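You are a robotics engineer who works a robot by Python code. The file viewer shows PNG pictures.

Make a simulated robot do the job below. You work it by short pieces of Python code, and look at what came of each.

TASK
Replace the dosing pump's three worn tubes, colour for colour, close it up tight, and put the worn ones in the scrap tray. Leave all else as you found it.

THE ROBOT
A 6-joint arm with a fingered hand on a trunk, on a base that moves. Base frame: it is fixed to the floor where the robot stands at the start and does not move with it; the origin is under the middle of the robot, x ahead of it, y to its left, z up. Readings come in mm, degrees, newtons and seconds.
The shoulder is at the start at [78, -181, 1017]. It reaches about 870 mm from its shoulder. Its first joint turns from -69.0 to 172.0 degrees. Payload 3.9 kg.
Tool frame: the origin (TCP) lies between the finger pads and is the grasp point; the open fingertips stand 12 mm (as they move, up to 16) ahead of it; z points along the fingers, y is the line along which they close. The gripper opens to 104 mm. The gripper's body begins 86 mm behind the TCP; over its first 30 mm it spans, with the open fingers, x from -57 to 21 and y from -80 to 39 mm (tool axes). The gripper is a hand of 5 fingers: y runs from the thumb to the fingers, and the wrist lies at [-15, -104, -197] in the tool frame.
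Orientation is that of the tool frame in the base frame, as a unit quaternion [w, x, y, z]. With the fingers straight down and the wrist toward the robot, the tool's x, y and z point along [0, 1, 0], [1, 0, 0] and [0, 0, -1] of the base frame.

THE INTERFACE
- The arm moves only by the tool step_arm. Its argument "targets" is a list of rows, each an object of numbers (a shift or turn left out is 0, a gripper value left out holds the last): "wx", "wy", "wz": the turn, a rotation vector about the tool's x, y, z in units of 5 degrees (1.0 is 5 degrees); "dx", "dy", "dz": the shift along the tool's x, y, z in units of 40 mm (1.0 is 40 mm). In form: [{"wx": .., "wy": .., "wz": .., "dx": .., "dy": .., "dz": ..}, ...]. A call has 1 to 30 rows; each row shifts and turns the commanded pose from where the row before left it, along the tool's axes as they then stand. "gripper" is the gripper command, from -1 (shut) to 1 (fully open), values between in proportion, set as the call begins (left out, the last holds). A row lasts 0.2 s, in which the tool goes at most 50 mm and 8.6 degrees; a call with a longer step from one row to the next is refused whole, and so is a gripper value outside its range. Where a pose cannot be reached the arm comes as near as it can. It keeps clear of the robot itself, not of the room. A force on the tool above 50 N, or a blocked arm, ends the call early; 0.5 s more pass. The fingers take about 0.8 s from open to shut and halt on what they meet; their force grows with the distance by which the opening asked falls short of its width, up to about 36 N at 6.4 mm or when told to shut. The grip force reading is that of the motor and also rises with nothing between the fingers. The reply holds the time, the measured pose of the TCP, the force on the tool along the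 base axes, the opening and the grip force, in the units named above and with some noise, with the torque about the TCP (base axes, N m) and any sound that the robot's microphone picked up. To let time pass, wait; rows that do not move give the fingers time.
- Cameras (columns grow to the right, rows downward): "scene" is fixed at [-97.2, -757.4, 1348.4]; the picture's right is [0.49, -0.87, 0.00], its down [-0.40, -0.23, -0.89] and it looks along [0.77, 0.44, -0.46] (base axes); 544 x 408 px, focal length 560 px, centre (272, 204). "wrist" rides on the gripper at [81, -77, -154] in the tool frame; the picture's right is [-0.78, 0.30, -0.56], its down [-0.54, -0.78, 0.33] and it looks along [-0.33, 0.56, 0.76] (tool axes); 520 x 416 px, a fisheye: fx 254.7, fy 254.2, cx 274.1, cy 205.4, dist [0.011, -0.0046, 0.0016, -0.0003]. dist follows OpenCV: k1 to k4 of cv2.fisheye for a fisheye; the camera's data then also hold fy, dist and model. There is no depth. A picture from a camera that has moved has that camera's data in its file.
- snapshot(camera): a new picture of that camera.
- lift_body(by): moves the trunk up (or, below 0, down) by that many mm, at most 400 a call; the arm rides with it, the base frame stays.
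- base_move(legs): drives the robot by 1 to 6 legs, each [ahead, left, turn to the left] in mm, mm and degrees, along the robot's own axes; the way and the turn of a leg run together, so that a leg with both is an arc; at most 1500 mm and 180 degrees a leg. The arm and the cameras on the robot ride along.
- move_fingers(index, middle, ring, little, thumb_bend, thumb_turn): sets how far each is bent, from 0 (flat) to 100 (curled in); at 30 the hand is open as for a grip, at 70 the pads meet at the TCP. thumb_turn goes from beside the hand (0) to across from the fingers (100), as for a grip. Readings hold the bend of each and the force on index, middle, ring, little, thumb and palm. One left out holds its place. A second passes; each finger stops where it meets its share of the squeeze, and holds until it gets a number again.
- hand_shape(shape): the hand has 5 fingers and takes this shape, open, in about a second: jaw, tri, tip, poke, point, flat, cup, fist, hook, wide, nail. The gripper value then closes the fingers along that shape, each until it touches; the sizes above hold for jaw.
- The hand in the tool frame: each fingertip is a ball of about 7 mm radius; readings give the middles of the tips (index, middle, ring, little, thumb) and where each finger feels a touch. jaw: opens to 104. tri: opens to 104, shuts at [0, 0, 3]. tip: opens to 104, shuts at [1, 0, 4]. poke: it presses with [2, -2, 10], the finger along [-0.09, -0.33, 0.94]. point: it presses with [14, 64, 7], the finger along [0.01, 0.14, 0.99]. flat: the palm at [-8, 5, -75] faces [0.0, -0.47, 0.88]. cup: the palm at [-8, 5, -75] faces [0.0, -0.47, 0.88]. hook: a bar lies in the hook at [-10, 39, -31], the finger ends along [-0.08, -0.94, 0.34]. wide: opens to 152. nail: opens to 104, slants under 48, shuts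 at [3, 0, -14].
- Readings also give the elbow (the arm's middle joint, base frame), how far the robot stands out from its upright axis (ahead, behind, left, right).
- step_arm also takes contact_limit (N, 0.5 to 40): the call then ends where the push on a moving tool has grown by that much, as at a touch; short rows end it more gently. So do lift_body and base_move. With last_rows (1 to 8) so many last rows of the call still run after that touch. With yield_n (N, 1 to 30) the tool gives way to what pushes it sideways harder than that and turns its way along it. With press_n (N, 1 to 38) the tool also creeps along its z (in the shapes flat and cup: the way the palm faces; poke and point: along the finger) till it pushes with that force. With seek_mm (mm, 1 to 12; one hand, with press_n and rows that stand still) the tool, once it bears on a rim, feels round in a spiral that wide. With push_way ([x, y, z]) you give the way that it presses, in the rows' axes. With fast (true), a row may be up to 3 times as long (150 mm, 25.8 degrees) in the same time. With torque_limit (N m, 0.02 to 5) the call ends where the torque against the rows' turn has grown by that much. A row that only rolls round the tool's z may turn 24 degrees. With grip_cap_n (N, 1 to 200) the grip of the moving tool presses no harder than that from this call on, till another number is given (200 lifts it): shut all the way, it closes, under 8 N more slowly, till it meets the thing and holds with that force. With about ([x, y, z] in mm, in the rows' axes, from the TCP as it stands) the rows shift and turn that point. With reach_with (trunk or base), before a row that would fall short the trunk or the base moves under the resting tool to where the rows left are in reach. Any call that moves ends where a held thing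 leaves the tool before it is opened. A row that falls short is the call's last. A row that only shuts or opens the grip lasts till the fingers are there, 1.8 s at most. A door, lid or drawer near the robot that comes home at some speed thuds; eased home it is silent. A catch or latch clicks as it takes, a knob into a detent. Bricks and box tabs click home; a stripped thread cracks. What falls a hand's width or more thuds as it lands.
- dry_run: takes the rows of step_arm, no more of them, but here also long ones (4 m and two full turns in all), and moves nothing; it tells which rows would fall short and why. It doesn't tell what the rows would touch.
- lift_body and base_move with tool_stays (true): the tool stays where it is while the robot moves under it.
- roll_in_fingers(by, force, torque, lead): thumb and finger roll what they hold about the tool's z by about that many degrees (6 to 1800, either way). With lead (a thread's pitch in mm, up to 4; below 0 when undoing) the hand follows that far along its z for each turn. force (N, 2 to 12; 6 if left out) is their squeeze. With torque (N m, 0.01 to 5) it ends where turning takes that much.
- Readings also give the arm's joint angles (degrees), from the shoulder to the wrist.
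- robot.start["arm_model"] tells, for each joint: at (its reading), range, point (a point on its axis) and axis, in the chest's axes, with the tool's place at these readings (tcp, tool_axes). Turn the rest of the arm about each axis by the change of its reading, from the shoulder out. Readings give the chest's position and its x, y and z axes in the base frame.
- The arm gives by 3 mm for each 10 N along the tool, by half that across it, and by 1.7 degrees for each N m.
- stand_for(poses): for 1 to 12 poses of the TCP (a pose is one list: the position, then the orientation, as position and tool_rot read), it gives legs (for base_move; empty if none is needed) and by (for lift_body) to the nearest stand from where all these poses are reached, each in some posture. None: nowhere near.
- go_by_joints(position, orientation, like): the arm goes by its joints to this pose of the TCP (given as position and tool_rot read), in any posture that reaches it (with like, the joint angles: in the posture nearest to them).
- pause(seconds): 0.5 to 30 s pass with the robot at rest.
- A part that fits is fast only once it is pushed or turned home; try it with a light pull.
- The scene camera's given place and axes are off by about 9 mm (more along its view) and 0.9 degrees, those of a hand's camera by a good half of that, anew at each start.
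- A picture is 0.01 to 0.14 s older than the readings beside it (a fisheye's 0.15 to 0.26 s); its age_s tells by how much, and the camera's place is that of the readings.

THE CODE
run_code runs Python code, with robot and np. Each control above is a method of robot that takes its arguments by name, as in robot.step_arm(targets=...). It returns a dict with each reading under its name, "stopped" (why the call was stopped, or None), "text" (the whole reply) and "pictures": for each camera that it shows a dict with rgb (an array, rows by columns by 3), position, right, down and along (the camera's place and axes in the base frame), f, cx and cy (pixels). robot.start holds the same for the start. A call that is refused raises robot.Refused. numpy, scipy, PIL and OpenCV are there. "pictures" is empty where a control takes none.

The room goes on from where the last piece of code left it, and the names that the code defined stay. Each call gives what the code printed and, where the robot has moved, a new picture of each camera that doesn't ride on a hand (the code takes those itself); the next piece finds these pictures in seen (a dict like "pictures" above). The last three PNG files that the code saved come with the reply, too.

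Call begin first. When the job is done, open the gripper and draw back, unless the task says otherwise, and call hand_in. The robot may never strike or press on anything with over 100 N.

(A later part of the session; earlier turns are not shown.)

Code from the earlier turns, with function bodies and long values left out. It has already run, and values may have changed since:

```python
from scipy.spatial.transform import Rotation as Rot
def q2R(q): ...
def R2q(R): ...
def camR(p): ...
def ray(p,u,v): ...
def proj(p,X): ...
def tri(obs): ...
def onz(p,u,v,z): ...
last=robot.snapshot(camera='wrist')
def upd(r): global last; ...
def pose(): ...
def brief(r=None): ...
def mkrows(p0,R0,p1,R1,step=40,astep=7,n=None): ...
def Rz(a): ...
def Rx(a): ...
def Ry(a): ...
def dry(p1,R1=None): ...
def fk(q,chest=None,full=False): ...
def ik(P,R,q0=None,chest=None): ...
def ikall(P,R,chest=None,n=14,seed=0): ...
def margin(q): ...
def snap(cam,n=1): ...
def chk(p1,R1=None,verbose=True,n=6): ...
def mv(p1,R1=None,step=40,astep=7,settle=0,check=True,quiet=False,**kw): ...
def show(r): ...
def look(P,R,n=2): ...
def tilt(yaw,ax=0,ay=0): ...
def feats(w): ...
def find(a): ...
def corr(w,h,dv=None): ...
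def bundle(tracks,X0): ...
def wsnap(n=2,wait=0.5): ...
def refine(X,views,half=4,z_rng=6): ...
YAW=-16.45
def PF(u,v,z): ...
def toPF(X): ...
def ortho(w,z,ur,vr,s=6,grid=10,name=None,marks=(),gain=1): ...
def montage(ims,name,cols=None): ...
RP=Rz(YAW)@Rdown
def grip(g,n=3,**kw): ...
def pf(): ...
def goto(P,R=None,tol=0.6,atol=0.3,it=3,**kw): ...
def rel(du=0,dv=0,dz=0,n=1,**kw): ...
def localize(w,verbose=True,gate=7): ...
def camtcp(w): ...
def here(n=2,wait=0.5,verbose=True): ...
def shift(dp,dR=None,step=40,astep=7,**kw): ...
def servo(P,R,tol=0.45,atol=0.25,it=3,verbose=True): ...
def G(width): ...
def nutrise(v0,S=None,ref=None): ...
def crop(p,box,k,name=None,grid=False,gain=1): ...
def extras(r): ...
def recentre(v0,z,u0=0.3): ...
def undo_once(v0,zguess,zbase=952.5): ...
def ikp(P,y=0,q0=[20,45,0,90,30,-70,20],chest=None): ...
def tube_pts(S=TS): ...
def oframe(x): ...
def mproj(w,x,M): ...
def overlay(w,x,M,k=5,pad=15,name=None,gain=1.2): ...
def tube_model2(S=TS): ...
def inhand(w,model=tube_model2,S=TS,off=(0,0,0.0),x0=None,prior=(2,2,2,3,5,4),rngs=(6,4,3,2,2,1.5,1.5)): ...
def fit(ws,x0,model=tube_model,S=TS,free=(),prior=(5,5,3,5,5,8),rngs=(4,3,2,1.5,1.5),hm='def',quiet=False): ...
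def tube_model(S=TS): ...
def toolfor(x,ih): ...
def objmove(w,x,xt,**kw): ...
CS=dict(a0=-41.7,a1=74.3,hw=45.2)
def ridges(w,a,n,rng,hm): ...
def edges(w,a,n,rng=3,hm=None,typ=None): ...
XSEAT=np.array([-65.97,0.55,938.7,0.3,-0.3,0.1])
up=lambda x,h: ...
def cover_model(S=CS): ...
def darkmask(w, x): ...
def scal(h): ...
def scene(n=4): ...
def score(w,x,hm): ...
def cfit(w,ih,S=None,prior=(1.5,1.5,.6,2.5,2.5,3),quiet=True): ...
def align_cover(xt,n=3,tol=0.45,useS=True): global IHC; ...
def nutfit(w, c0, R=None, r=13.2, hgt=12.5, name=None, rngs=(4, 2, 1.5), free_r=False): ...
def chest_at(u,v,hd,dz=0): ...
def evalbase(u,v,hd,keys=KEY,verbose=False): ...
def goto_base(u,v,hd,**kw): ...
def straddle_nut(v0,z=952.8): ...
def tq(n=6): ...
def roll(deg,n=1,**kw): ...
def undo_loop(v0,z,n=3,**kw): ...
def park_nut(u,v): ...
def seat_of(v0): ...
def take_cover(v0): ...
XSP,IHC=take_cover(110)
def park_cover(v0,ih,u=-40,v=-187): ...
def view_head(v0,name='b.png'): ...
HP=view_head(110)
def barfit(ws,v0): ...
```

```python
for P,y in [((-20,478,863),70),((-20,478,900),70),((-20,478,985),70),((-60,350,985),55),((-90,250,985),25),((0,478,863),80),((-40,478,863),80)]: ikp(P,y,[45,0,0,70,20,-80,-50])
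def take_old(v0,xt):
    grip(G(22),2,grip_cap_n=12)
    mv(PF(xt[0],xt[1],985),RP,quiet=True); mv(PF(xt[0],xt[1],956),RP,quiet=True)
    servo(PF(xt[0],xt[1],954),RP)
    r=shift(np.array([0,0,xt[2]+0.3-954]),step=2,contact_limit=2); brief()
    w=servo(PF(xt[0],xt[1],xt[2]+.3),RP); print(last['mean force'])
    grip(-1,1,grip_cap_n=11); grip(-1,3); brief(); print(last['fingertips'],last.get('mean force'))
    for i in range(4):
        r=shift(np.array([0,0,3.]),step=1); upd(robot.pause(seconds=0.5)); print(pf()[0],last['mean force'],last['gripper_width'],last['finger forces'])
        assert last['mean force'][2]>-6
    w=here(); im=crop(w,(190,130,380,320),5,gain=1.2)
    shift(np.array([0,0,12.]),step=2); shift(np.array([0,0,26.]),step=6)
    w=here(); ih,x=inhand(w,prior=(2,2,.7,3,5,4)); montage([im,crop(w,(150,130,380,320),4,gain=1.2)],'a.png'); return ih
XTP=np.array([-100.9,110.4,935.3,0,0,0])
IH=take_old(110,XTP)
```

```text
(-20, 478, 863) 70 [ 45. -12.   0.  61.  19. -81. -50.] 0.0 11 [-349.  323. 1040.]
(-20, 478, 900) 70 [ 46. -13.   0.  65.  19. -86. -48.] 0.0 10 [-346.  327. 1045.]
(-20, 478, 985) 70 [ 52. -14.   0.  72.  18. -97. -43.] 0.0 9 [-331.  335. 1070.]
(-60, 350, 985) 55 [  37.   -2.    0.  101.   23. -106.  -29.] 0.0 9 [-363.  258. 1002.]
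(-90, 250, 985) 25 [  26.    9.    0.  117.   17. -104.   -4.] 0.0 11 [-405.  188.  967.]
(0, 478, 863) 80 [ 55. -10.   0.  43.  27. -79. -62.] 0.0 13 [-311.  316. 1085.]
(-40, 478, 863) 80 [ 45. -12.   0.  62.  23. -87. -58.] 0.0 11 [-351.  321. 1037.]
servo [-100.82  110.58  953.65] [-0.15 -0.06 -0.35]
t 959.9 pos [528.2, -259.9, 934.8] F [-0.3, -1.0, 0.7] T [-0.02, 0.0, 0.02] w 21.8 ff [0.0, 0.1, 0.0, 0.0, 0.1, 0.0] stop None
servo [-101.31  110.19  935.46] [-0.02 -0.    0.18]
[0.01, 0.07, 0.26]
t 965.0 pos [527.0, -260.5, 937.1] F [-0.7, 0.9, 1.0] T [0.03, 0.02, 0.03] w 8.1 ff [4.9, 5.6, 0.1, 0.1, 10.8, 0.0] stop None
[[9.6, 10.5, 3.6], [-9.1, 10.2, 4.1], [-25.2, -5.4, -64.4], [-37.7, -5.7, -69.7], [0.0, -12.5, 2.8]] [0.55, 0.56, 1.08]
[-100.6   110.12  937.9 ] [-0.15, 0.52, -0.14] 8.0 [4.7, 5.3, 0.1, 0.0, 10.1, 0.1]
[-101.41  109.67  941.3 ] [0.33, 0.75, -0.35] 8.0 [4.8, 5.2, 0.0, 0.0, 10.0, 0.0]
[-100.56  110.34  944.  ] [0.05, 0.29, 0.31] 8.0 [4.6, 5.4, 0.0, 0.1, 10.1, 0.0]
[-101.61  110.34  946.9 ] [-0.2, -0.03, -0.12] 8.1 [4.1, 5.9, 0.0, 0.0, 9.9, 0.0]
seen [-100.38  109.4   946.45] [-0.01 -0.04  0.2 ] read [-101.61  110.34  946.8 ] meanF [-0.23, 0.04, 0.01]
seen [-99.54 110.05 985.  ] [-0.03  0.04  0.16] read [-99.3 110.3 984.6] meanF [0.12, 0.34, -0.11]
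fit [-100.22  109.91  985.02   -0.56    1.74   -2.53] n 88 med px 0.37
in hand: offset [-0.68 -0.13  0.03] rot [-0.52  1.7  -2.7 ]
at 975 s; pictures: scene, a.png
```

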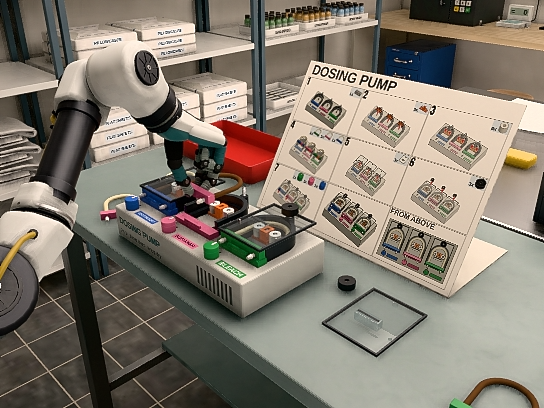

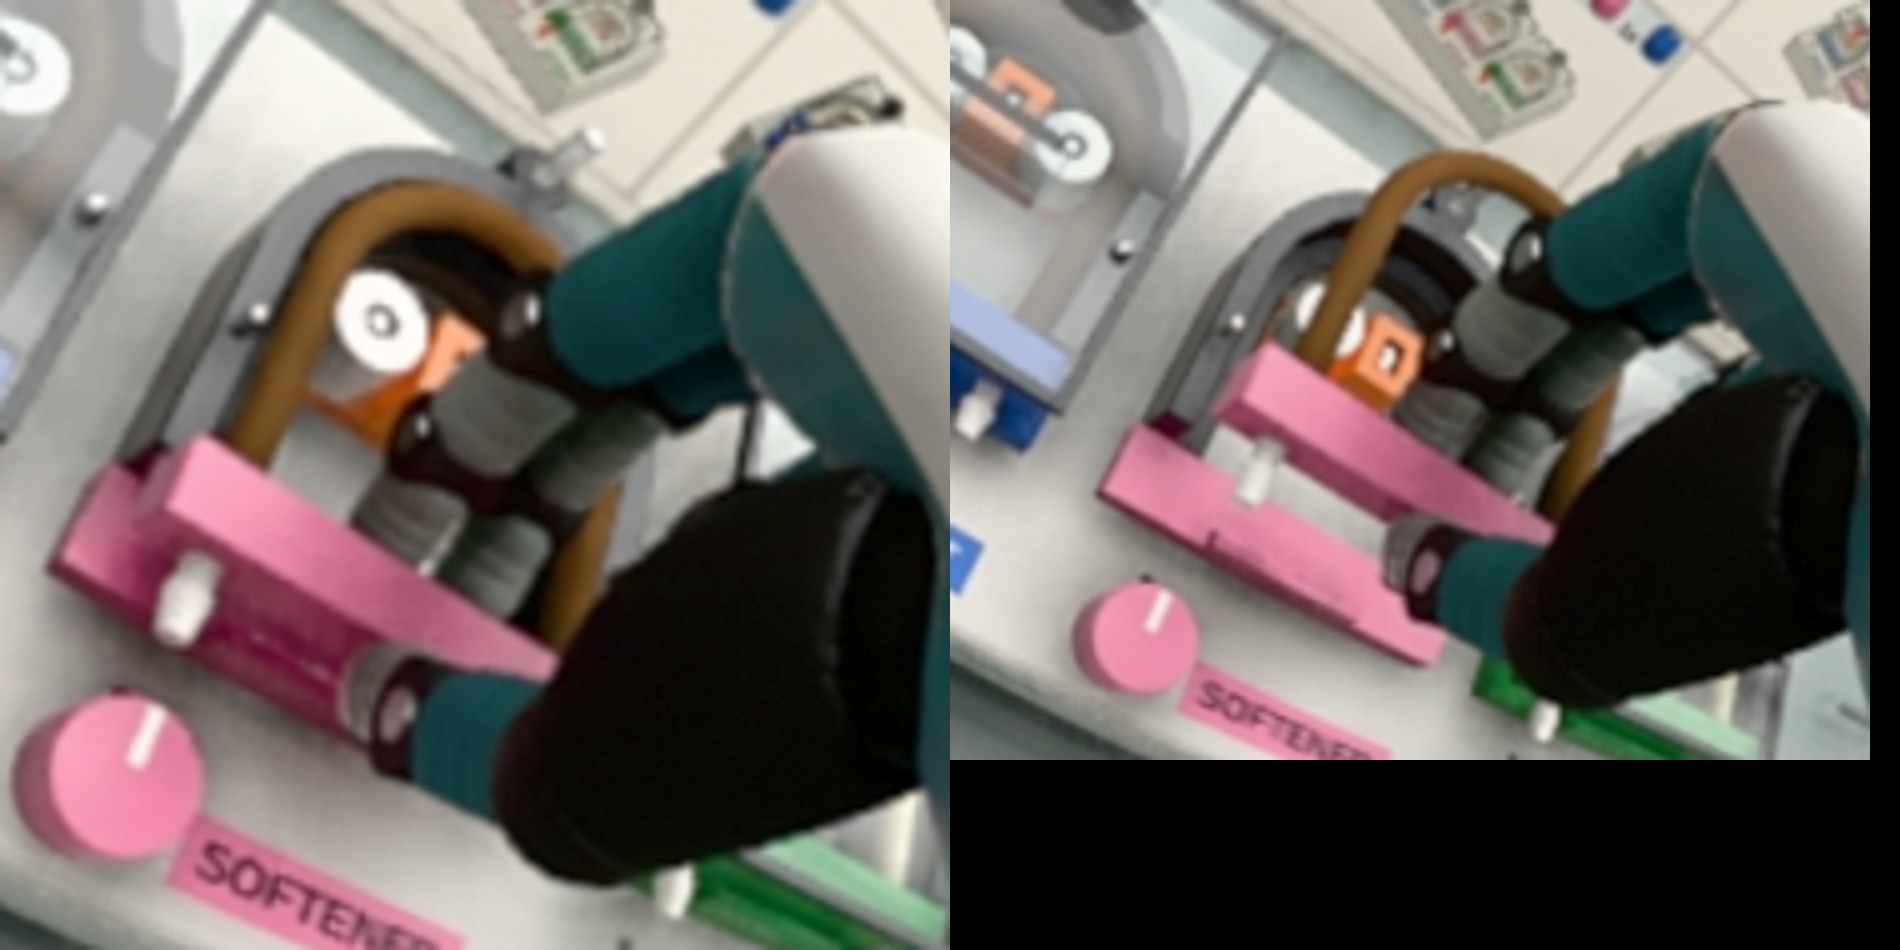

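```python
def RY(y): return Rz(y)@RP
def set_down_tube(z0=882):
    r=shift(np.array([0,0,860-z0]),step=1.5,contact_limit=2); brief()
    w=wsnap(); im=crop(w,(100,100,420,400),3)
    assert r['stopped'] and pose()[0][2]<869
    grip(G(22),3); P=pose()[0].copy(); shift(np.array([0,0,35.]),step=6)
    w=wsnap(); montage([im,crop(w,(100,100,420,400),3)],'a.png'); return P
mv(PF(-80,230,988),RY(20),step=20,quiet=True)
mv(PF(-50,350,985),RY(55),step=20,quiet=True)
mv(PF(-20,478,940),RY(75),step=20,quiet=True)
mv(PF(-20,478,882),RY(75),step=15); print(last['joint angles'])
OLDP=set_down_tube()
```

```text
t 982.6 pos [709.3, 68.7, 881.2] F [-0.2, 1.3, 0.1] T [-0.03, 0.0, 0.01] w 8.0 ff [4.9, 5.4, 0.0, 0.1, 10.1, 0.1] stop None
[47.4, -11.9, 0.0, 60.9, 21.7, -85.1, -53.1]
  >> ["stopped in row 15: the force on the tool changed by as much as was asked; the commanded pose now lies on the row's line, as far along as the tool got"]
t 986.2 pos [710.1, 67.9, 863.3] F [-0.2, 1.0, 0.0] T [-0.01, -0.02, 0.03] w 7.0 ff [4.7, 5.5, 0.1, 0.0, 10.2, 0.0] stop stopped in row 15: the force on the tool changed by as much as was asked; the commanded pose now lies on the row's line, as far along as the tool got
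at 991 s; pictures: scene, a.png
```

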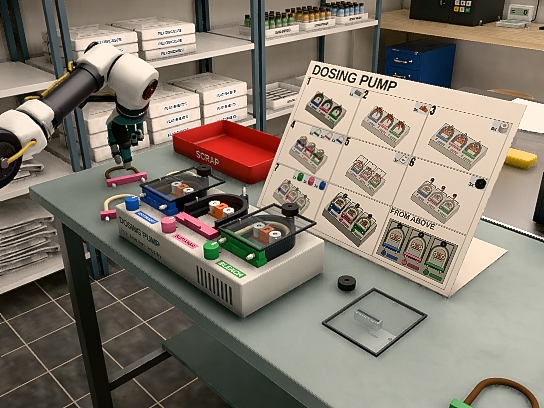

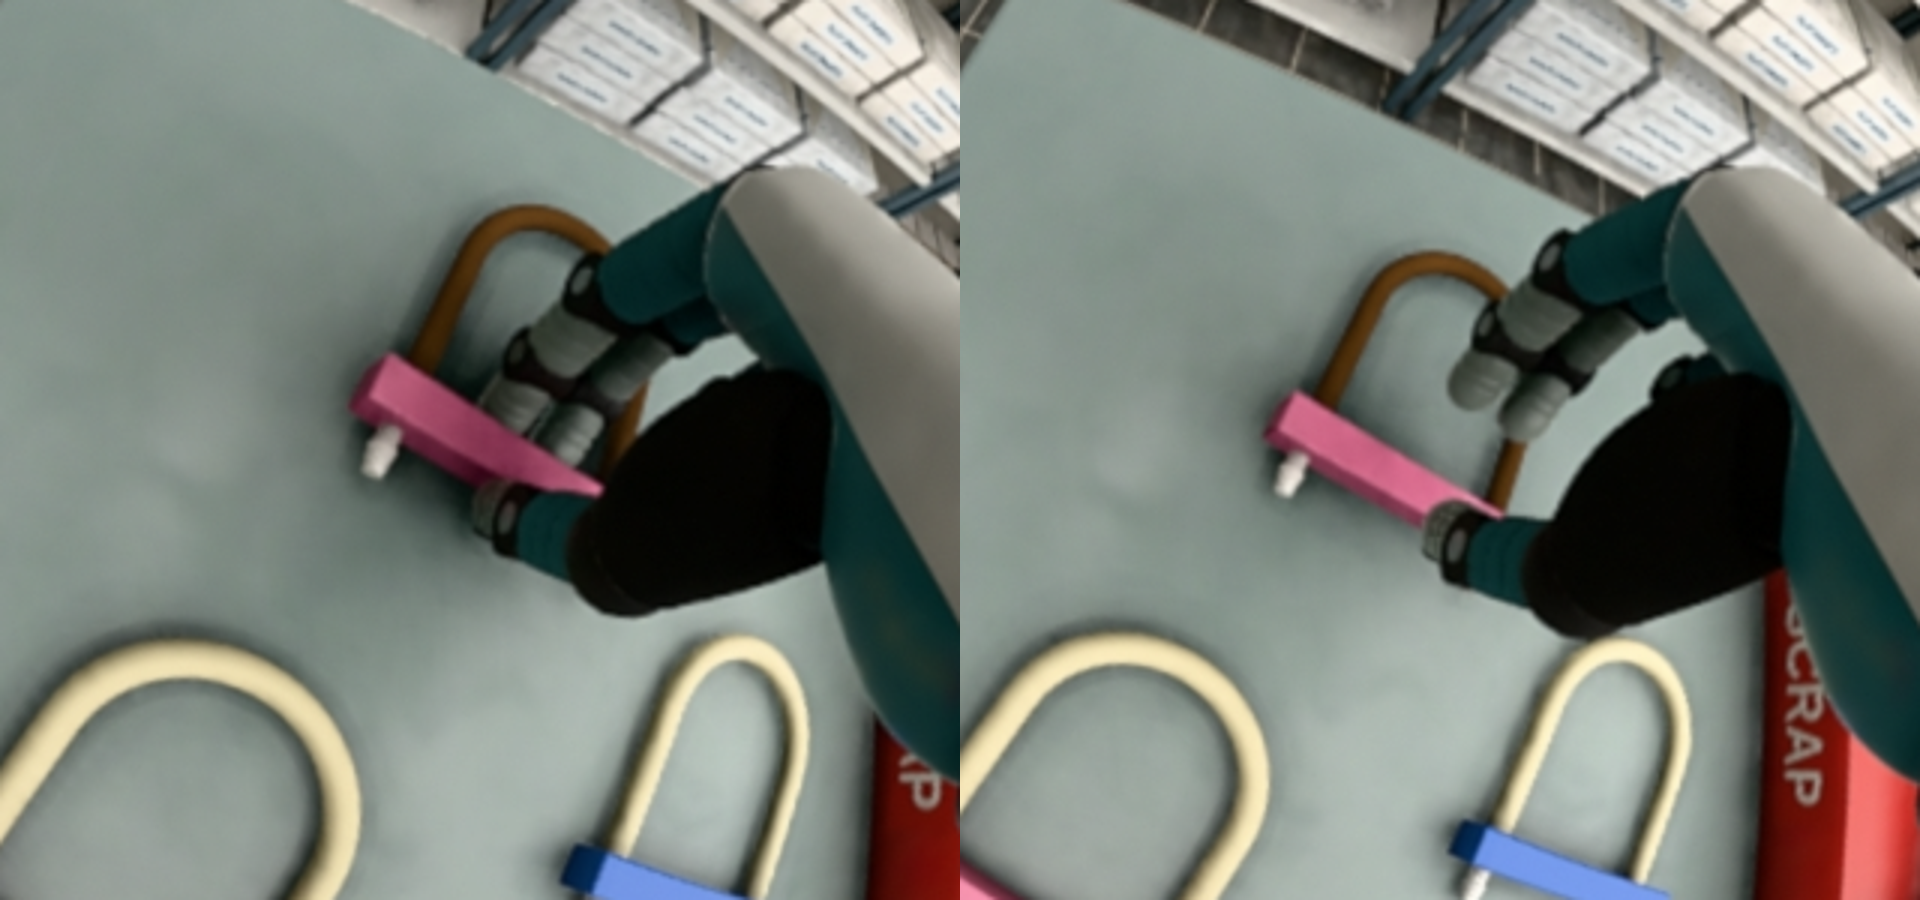

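```python
mv(PF(-60,420,940),RY(68),step=25,quiet=True)
w1=wsnap(3)
x=fit([w1],[-106,342,864.5,0,0,64],prior=(5,5,2,.5,.5,5),rngs=(6,4,3,2,1.5))
mv(PF(x[0],x[1],925),RY(x[5]),step=20,quiet=True,contact_limit=4); brief()
w=wsnap(3); x2=fit([w],x,prior=(3,3,2,.5,.5,2))
montage([overlay(w1,x,tube_model(),k=5),overlay(w,x2,tube_model(),k=5)],'a.png')
S=scene(2); crop(S,(60,90,220,240),6,'b.png'); print(last['joint angles'],toPF(camtcp(w)[0]))
```

```text
fit [-106.73  341.46  864.44   -0.23    0.35   63.32] n 190 med px 0.23
t 996.8 pos [588.2, -35.3, 924.4] F [-1.0, 0.2, -0.3] T [0.01, -0.02, -0.02] w 21.5 ff [0.0, 0.1, 0.1, 0.1, 0.0, 0.1] stop None
fit [-106.97  340.28  865.63    0.13    0.22   62.9 ] n 136 med px 0.25
[26.5, -1.0, 0.0, 106.8, 27.5, -104.5, -37.3] [-104.55  342.28  925.62]
at 997 s; pictures: scene, a.png, b.png
```

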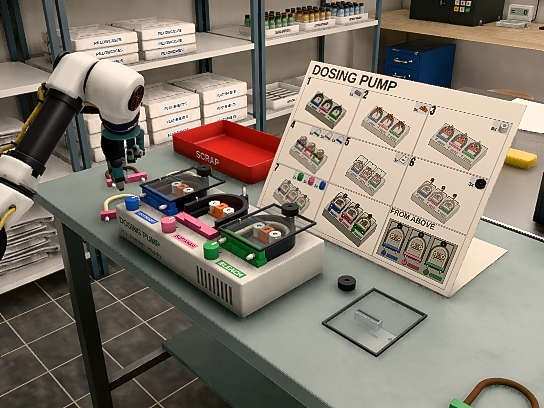

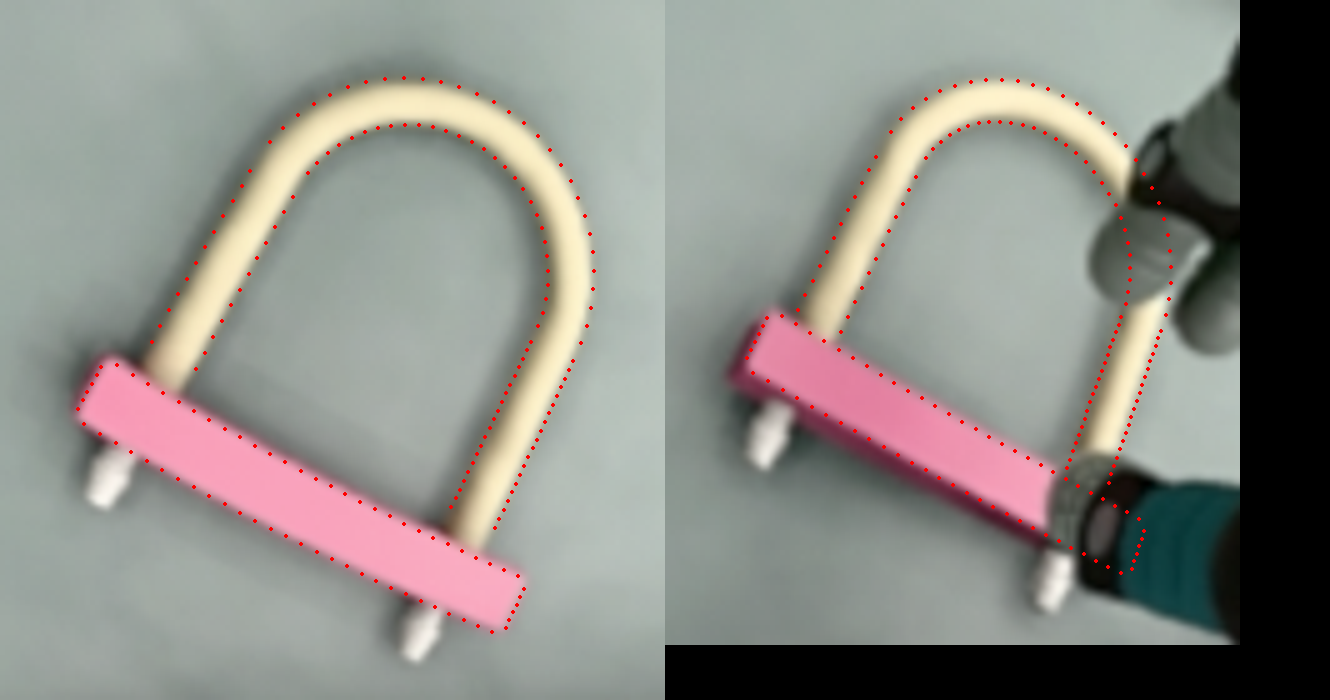

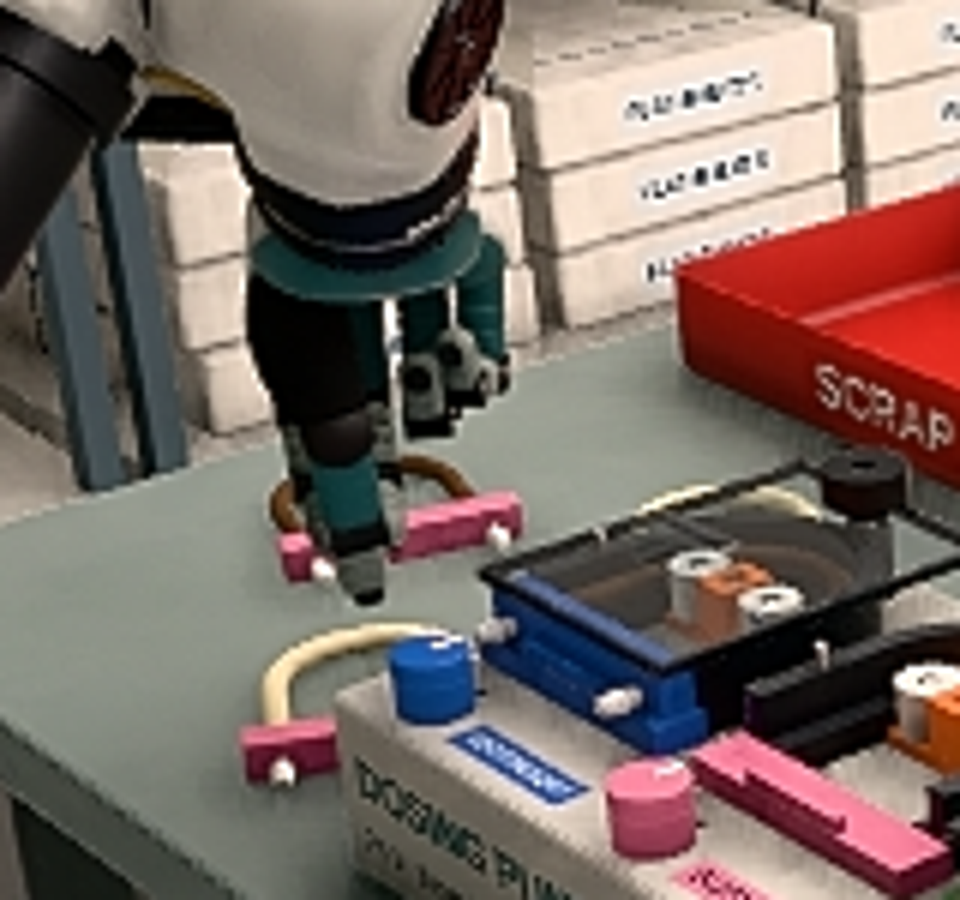

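```python
def avgrel(x,n=2):
    D=[]
    for i in range(n):
        w=wsnap(2,0.5); x=fit([w],x,prior=(3,3,.3,.2,.2,2),rngs=(4,3,2,1.5),quiet=True); P,R=camtcp(w); D.append(np.r_[x[:3]-toPF(P)])
    return w,x,np.mean(D,0),R
def take_new(x):
    x=np.array(x,float); x[2]=864.3
    grip(G(22),2,grip_cap_n=11)
    w,x,d,R=avgrel(x,1)
    shift(Rz(YAW)@np.array([d[0],d[1],d[2]+18]),RY(x[5])@R.T,step=5,contact_limit=3); brief()
    w,x,d,R=avgrel(x,1); print('rel',d)
    shift(Rz(YAW)@np.array([d[0],d[1],0]),RY(x[5])@R.T)
    r=shift(np.array([0,0,d[2]-4]),step=1.5,contact_limit=2); brief()
    w,x,d,R=avgrel(x,1); print('rel',d,last['mean force'])
    if np.hypot(*d[:2])>.9:
        shift(Rz(YAW)@np.array([d[0],d[1],0.3])); w,x,d,R=avgrel(x,1); print('rel',d,last['mean force'])
    im0=overlay(w,x,tube_model(),k=6)
    assert abs(d[2])<3
    grip(-1,1,grip_cap_n=11); grip(-1,3); brief(); print(last['fingertips'],last.get('mean force'))
    shift(np.array([0,0,10.]),step=2); shift(np.array([0,0,25.]),step=6); brief()
    w=wsnap(3); ih,x=inhand(w,off=(0,0,d[2]-.3),prior=(2,2,.5,3,5,4))
    montage([im0,overlay(w,x,tube_model(),k=6)],'a.png'); return ih
IH=take_new(x2)
```

```text
t 1000.4 pos [585.8, -38.1, 880.2] F [-1.0, 0.3, -0.1] T [0.0, 0.02, 0.01] w 21.5 ff [0.0, 0.1, 0.0, 0.0, 0.0, 0.1] stop None
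rel [  0.3    0.07 -16.62]
  >> ["stopped in row 14: the force on the tool changed by as much as was asked; the commanded pose now lies on the row's line, as far along as the tool got"]
t 1004.9 pos [586.5, -39.0, 862.9] F [0.6, -0.1, 0.0] T [-0.02, 0.03, -0.01] w 21.9 ff [0.0, 0.1, 0.0, 0.0, 0.0, 0.1] stop stopped in row 14: the force on the tool changed by as much as was asked; the commanded pose now lies on the row's line, as far along as the tool got
rel [-0.72  0.87  1.89] [-0.32, -0.43, 0.33]
rel [ 0.34 -0.26  1.43] [0.26, 0.12, -0.04]
t 1008.2 pos [586.5, -36.7, 861.0] F [0.7, -0.3, -0.3] T [0.02, -0.04, 0.03] w 8.7 ff [5.2, 5.3, 0.0, 0.1, 10.3, 0.0] stop None
[[7.7, 11.7, 4.6], [-8.4, 11.3, 4.5], [-24.8, -5.5, -63.3], [-36.8, -7.1, -69.6], [0.3, -11.9, 2.4]] [-0.13, -0.16, -0.08]
t 1010.9 pos [585.4, -38.0, 898.3] F [0.6, -0.7, -0.1] T [-0.04, 0.06, -0.01] w 8.7 ff [5.1, 5.1, 0.0, 0.1, 10.3, 0.2] stop None
fit [-106.83  339.8   899.31   -0.99    0.44   62.84] n 105 med px 0.24
in hand: offset [-0.1  -1.23  1.15] rot [-0.41  0.79 -0.47]
at 1011 s; pictures: scene, a.png
```

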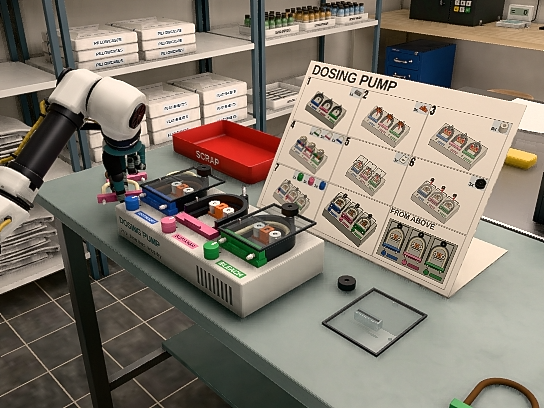

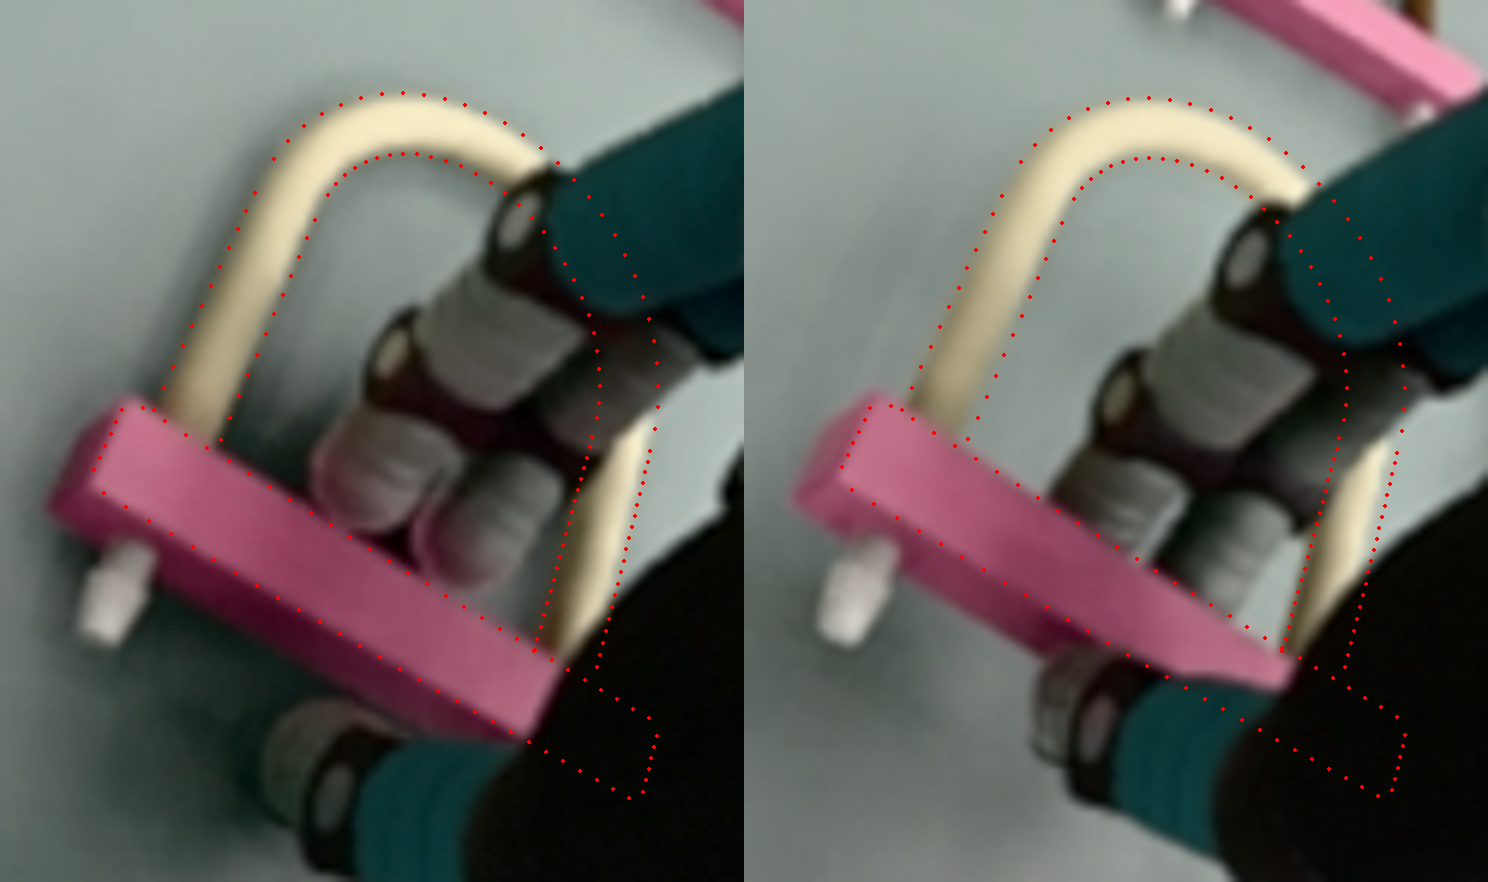

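```python
mv(PF(-65,352,985),RY(58),step=15,quiet=True)
mv(PF(-80,230,988),RY(20),step=20,quiet=True)
def hover_tube(xt):
    global IH
    mv(*toolfor(up(xt,48),IH),step=20,quiet=True)
    w=here(3); IH,x=inhand(w,x0=IH,prior=(1,1,.3,1.5,3,3),rngs=(4,3,2,1.5,1.5))
    mv(*toolfor(up(xt,21),IH),step=8,quiet=True)
    for i in range(3):
        w=here(2,verbose=False); IH,x=inhand(w,x0=IH,prior=(1,1,.3,1,2,2),rngs=(4,3,2,1.5,1.5))
        t=up(xt,18.5)+[0,0,0,0,.5,0];e=x-t
        if np.abs(e[:2]).max()<.45 and abs(e[5])<.35 and np.abs(e[3:5]).max()<1 and abs(e[2])<1 or i==2: break
        objmove(w,x,t)
    S=scene(); montage([overlay(w,x,tube_model(),k=6,pad=25),overlay(S,x,tube_model(),k=9,pad=20)],'a.png')
    return w,x
w,x=hover_tube(XTP)
```

```text
seen [-98.52 110.18 982.18] [ 0.27 -0.95  0.73] read [-99.34 109.03 983.  ] meanF [-0.23, 0.19, -0.03]
fit [-98.48 109.64 983.26  -0.06   1.87  -2.48] n 94 med px 0.51
in hand: offset [ 0.05 -0.54  1.09] rot [-0.33  2.81 -3.21]
fit [-100.64  112.43  955.18    0.18   -0.08    0.44] n 82 med px 0.43
in hand: offset [ 0.38 -0.22  1.08] rot [-0.26  2.87 -2.55]
fit [-100.74  110.16  954.68    0.35    0.51    0.75] n 88 med px 0.43
in hand: offset [ 0.36 -0.2   1.07] rot [ 0.24  3.03 -2.23]
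fit [-100.98  110.08  952.97    0.68    0.7     2.45] n 94 med px 0.3
in hand: offset [ 0.24 -0.8   1.14] rot [0.87 2.89 0.68]
at 1022 s; pictures: scene, a.png
```

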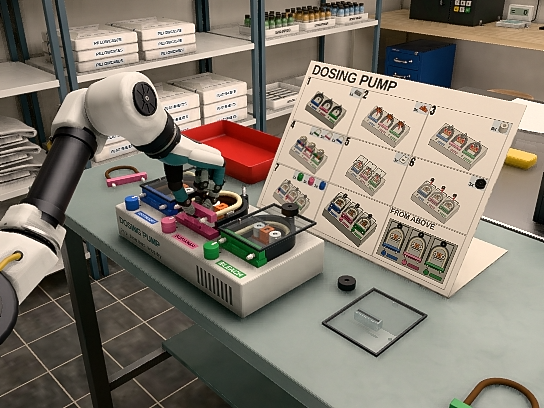

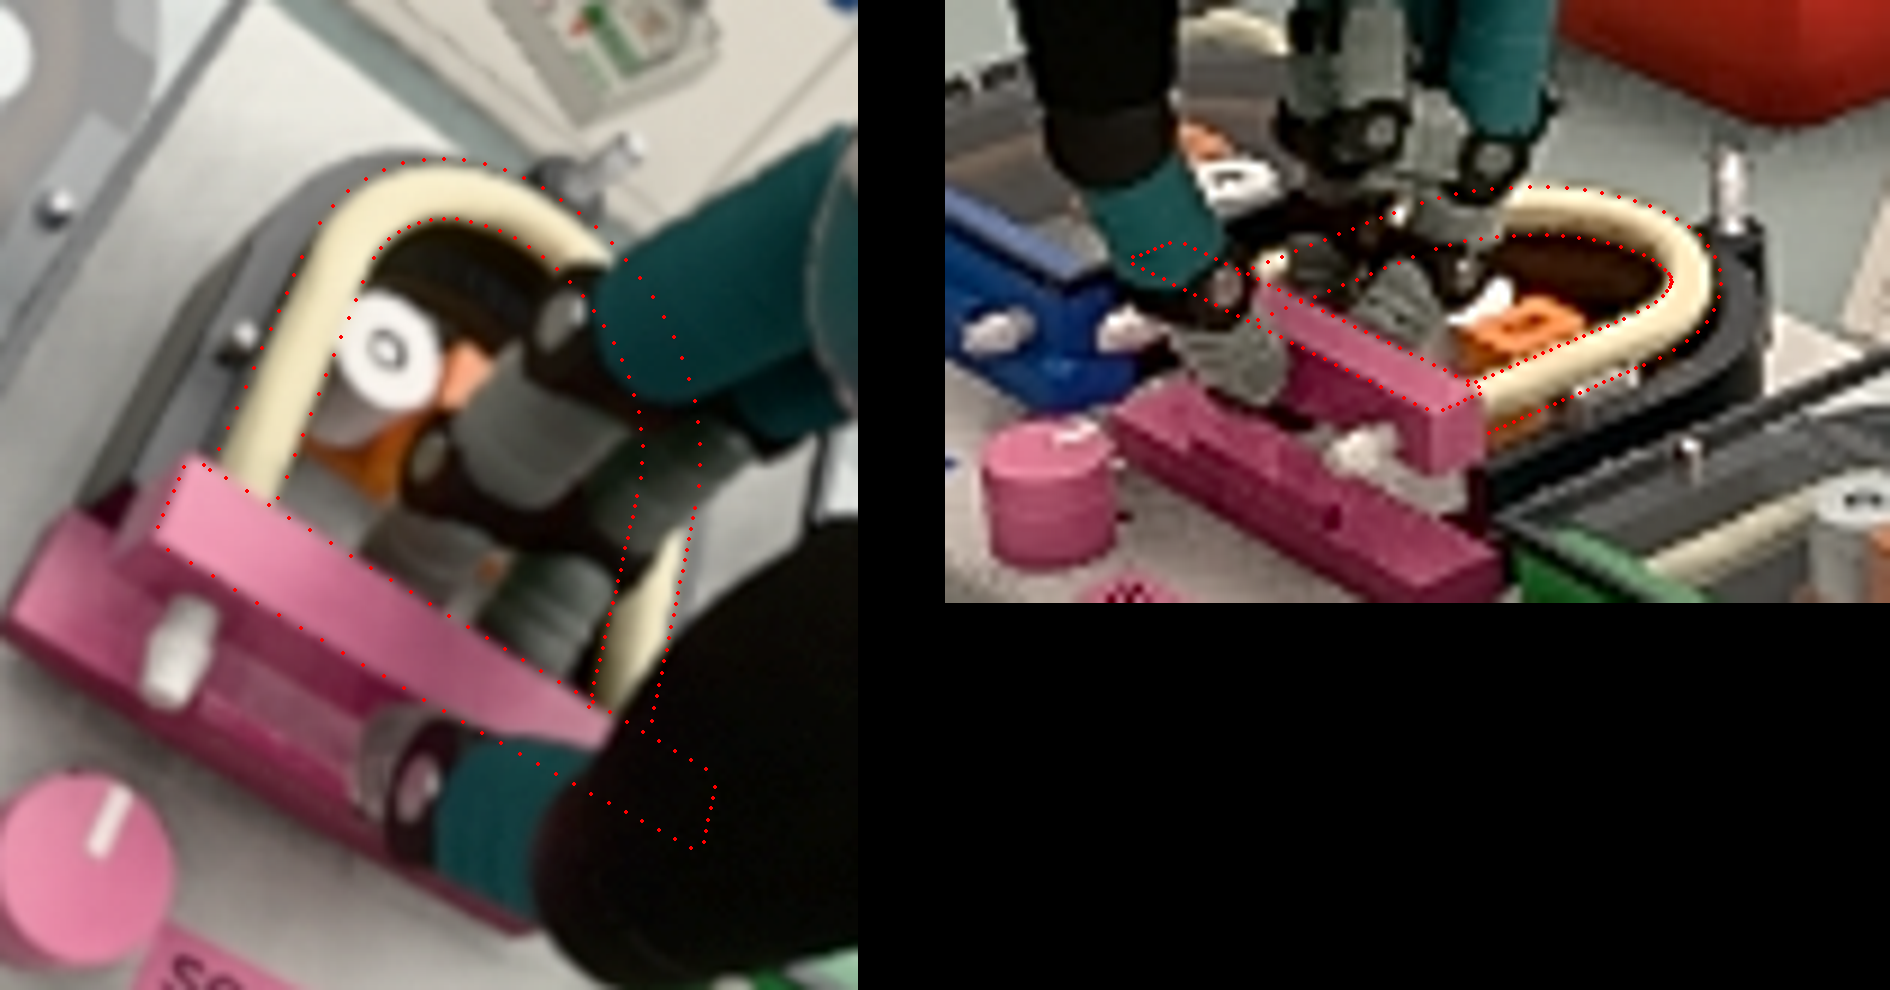

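```python
def align_tube(xt,h,n=3):
    global IH
    for i in range(n):
        w=here(2,verbose=False); IH,x=inhand(w,x0=IH,prior=(1,1,.3,1,2,3),rngs=(4,3,2,1.5,1.5))
        t=up(xt,h)+[0,0,0,0,.5,0];e=x-t
        if np.abs(e[:2]).max()<.5 and abs(e[5])<.5 and np.abs(e[3:5]).max()<1.2 and abs(e[2])<1.2 or i==n-1: break
        objmove(w,x,t)
    return w,x
w,x=align_tube(XTP,17.5,4)
if abs(x[5])<1 and np.abs(x[:2]-XTP[:2]).max()<1:
    r=shift(np.array([0,0,-9.]),step=1,contact_limit=2); brief()
    w=here(); IH,x=inhand(w,x0=IH,prior=(1,1,.3,1,2,3),rngs=(4,3,2,1.5,1.5))
S=scene(); montage([overlay(w,x,tube_model(),k=6,pad=25),overlay(S,x,tube_model(),k=9,pad=20)],'a.png')
```

```text
fit [-101.13  110.15  953.18    0.8     0.84    2.48] n 94 med px 0.3
in hand: offset [ 0.2  -0.77  1.21] rot [1.   2.99 0.69]
fit [-100.98  109.77  952.53    0.23    0.49    0.26] n 96 med px 0.47
in hand: offset [ 0.16 -0.44  1.3 ] rot [1.45 3.03 0.95]
fit [-100.96  109.82  952.64   -0.15    0.58    0.24] n 95 med px 0.47
in hand: offset [ 0.14 -0.48  1.42] rot [1.07 3.15 0.92]
fit [-100.51  111.07  952.49    0.36    0.49   -1.72] n 95 med px 0.41
in hand: offset [ 0.11 -0.31  1.46] rot [ 1.5   3.03 -0.56]
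at 1026 s; pictures: scene, a.png
```

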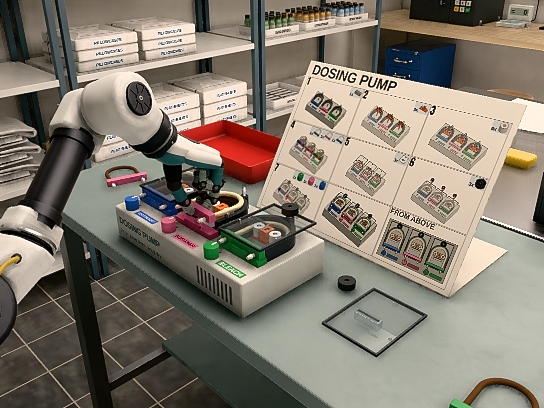

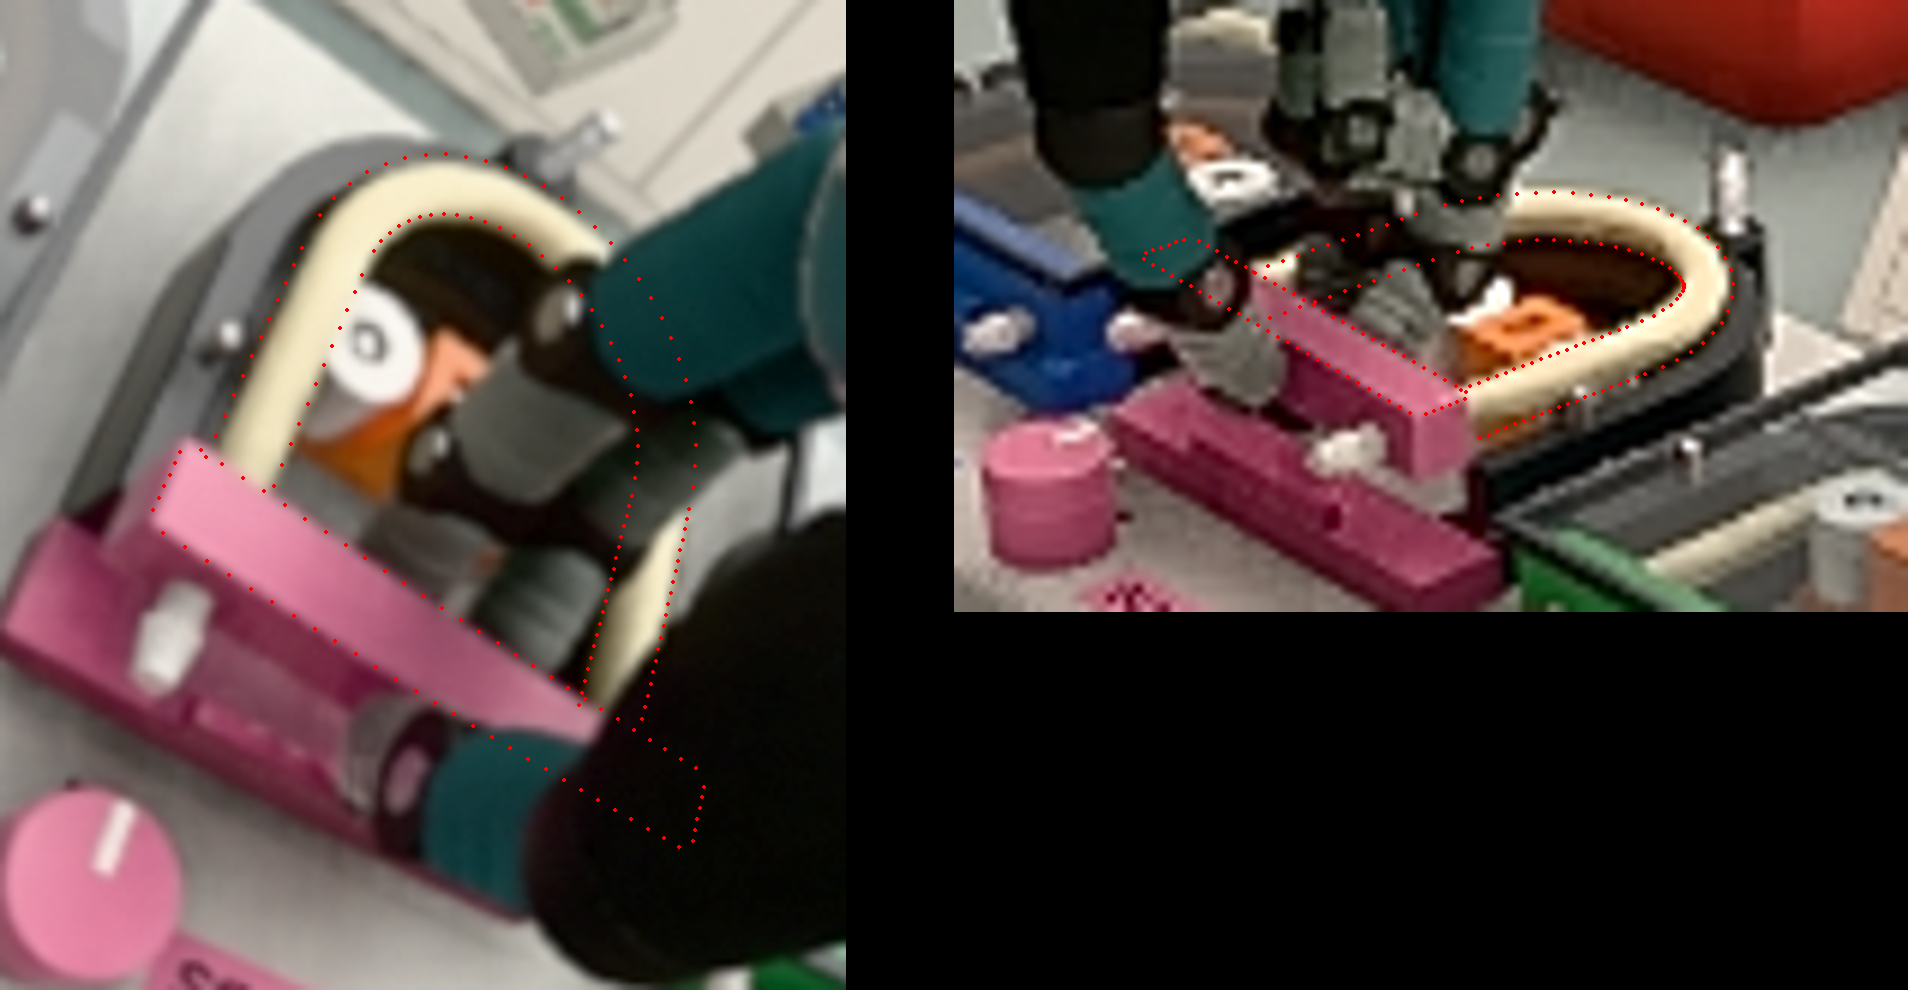

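```python
def tlook():
    global IH
    w=here(2,verbose=False); P,R=camtcp(w);o=P+R@IH[0];Ro=R@IH[1]
    x=fit([w],np.r_[toPF(o),np.degrees(Rot.from_matrix(Rz(YAW).T@Ro).as_rotvec())],prior=(1,1,.3,1,2,3),rngs=(4,3,2,1.5,1.5),quiet=True)
    o,Ro=oframe(x);IH=(R.T@(o-P),R.T@Ro);print('tube',x,'tcp',toPF(P),'F',last['mean force']);return w,x
def step_in(xt,hs,x,w):
    for h in hs:
        t=up(xt,h); t[3]=x[3]*.5; t[4]=x[4]; t[5]=x[5]*.25; t[:2]=.75*t[:2]+.25*x[:2]
        r=objmove(w,x,t,step=1,contact_limit=2.5); w,x=tlook()
        if r['stopped'] or x[4]<-3: break
    return w,x
w,x=step_in(XTP,[15.5,13,10.5,8],x,w)
S=scene(); montage([overlay(w,x,tube_model(),k=6,pad=25),overlay(S,x,tube_model(),k=9,pad=20)],'a.png')
```

```text
tube [-101.42  111.49  952.12   -0.14   -0.04   -0.63] tcp [-101.33  111.81  950.54] F [-0.04, 0.15, -0.31]
tube [-100.49  109.89  948.52    1.88   -0.26   -0.05] tcp [-100.37  110.46  946.89] F [0.22, -0.11, 0.49]
tube [-101.06  109.96  946.15    0.01   -0.37    0.39] tcp [-100.62  110.43  944.44] F [-0.35, 0.41, 0.35]
tube [-101.06  110.24  943.01   -0.55   -0.87   -0.13] tcp [-100.43  110.95  941.24] F [-1.22, 0.17, -0.42]
at 1031 s; pictures: scene, a.png
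```

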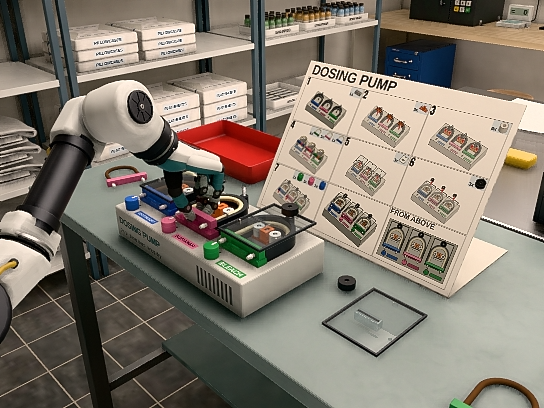

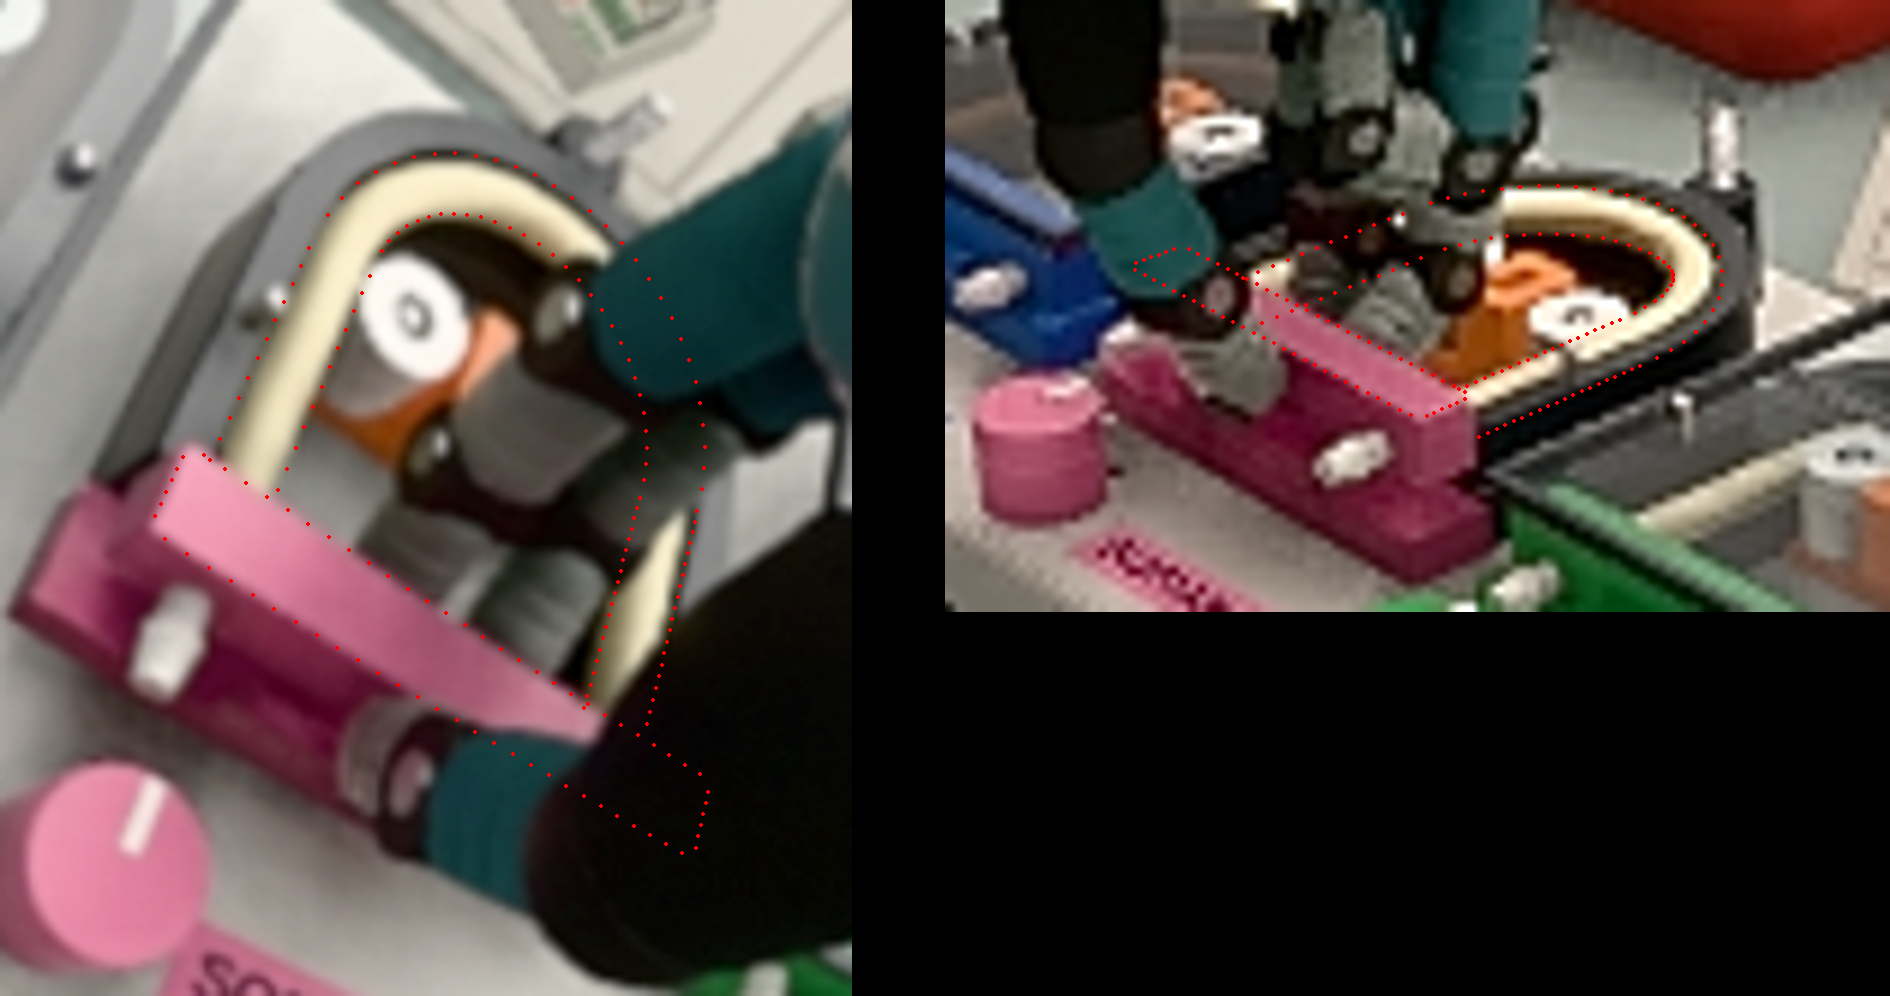

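```python
rel(-0.3,0,0)
r=shift(np.array([0,0,-12.]),step=1,contact_limit=3); brief()
w,x=tlook()
S=scene(); montage([overlay(w,x,tube_model(),k=6,pad=25),crop(S,(160,175,260,255),10,gain=1.3)],'a.png')
```

```text
>> ["stopped in row 6: the force on the tool changed by as much as was asked; the commanded pose now lies on the row's line, as far along as the tool got"]
t 1033.0 pos [526.6, -260.3, 937.9] F [-0.1, 0.7, 1.7] T [0.04, 0.03, -0.06] w 8.1 ff [5.6, 5.6, 0.0, 0.0, 12.9, 0.0] stop stopped in row 6: the force on the tool changed by as much as was asked; the commanded pose now lies on the row's line, as far along as the tool got
tube [-101.45  109.84  939.79   -0.94   -2.17   -0.35] tcp [-100.91  110.47  937.97] F [0.7, 0.12, 1.83]
at 1034 s; pictures: scene, a.png
```

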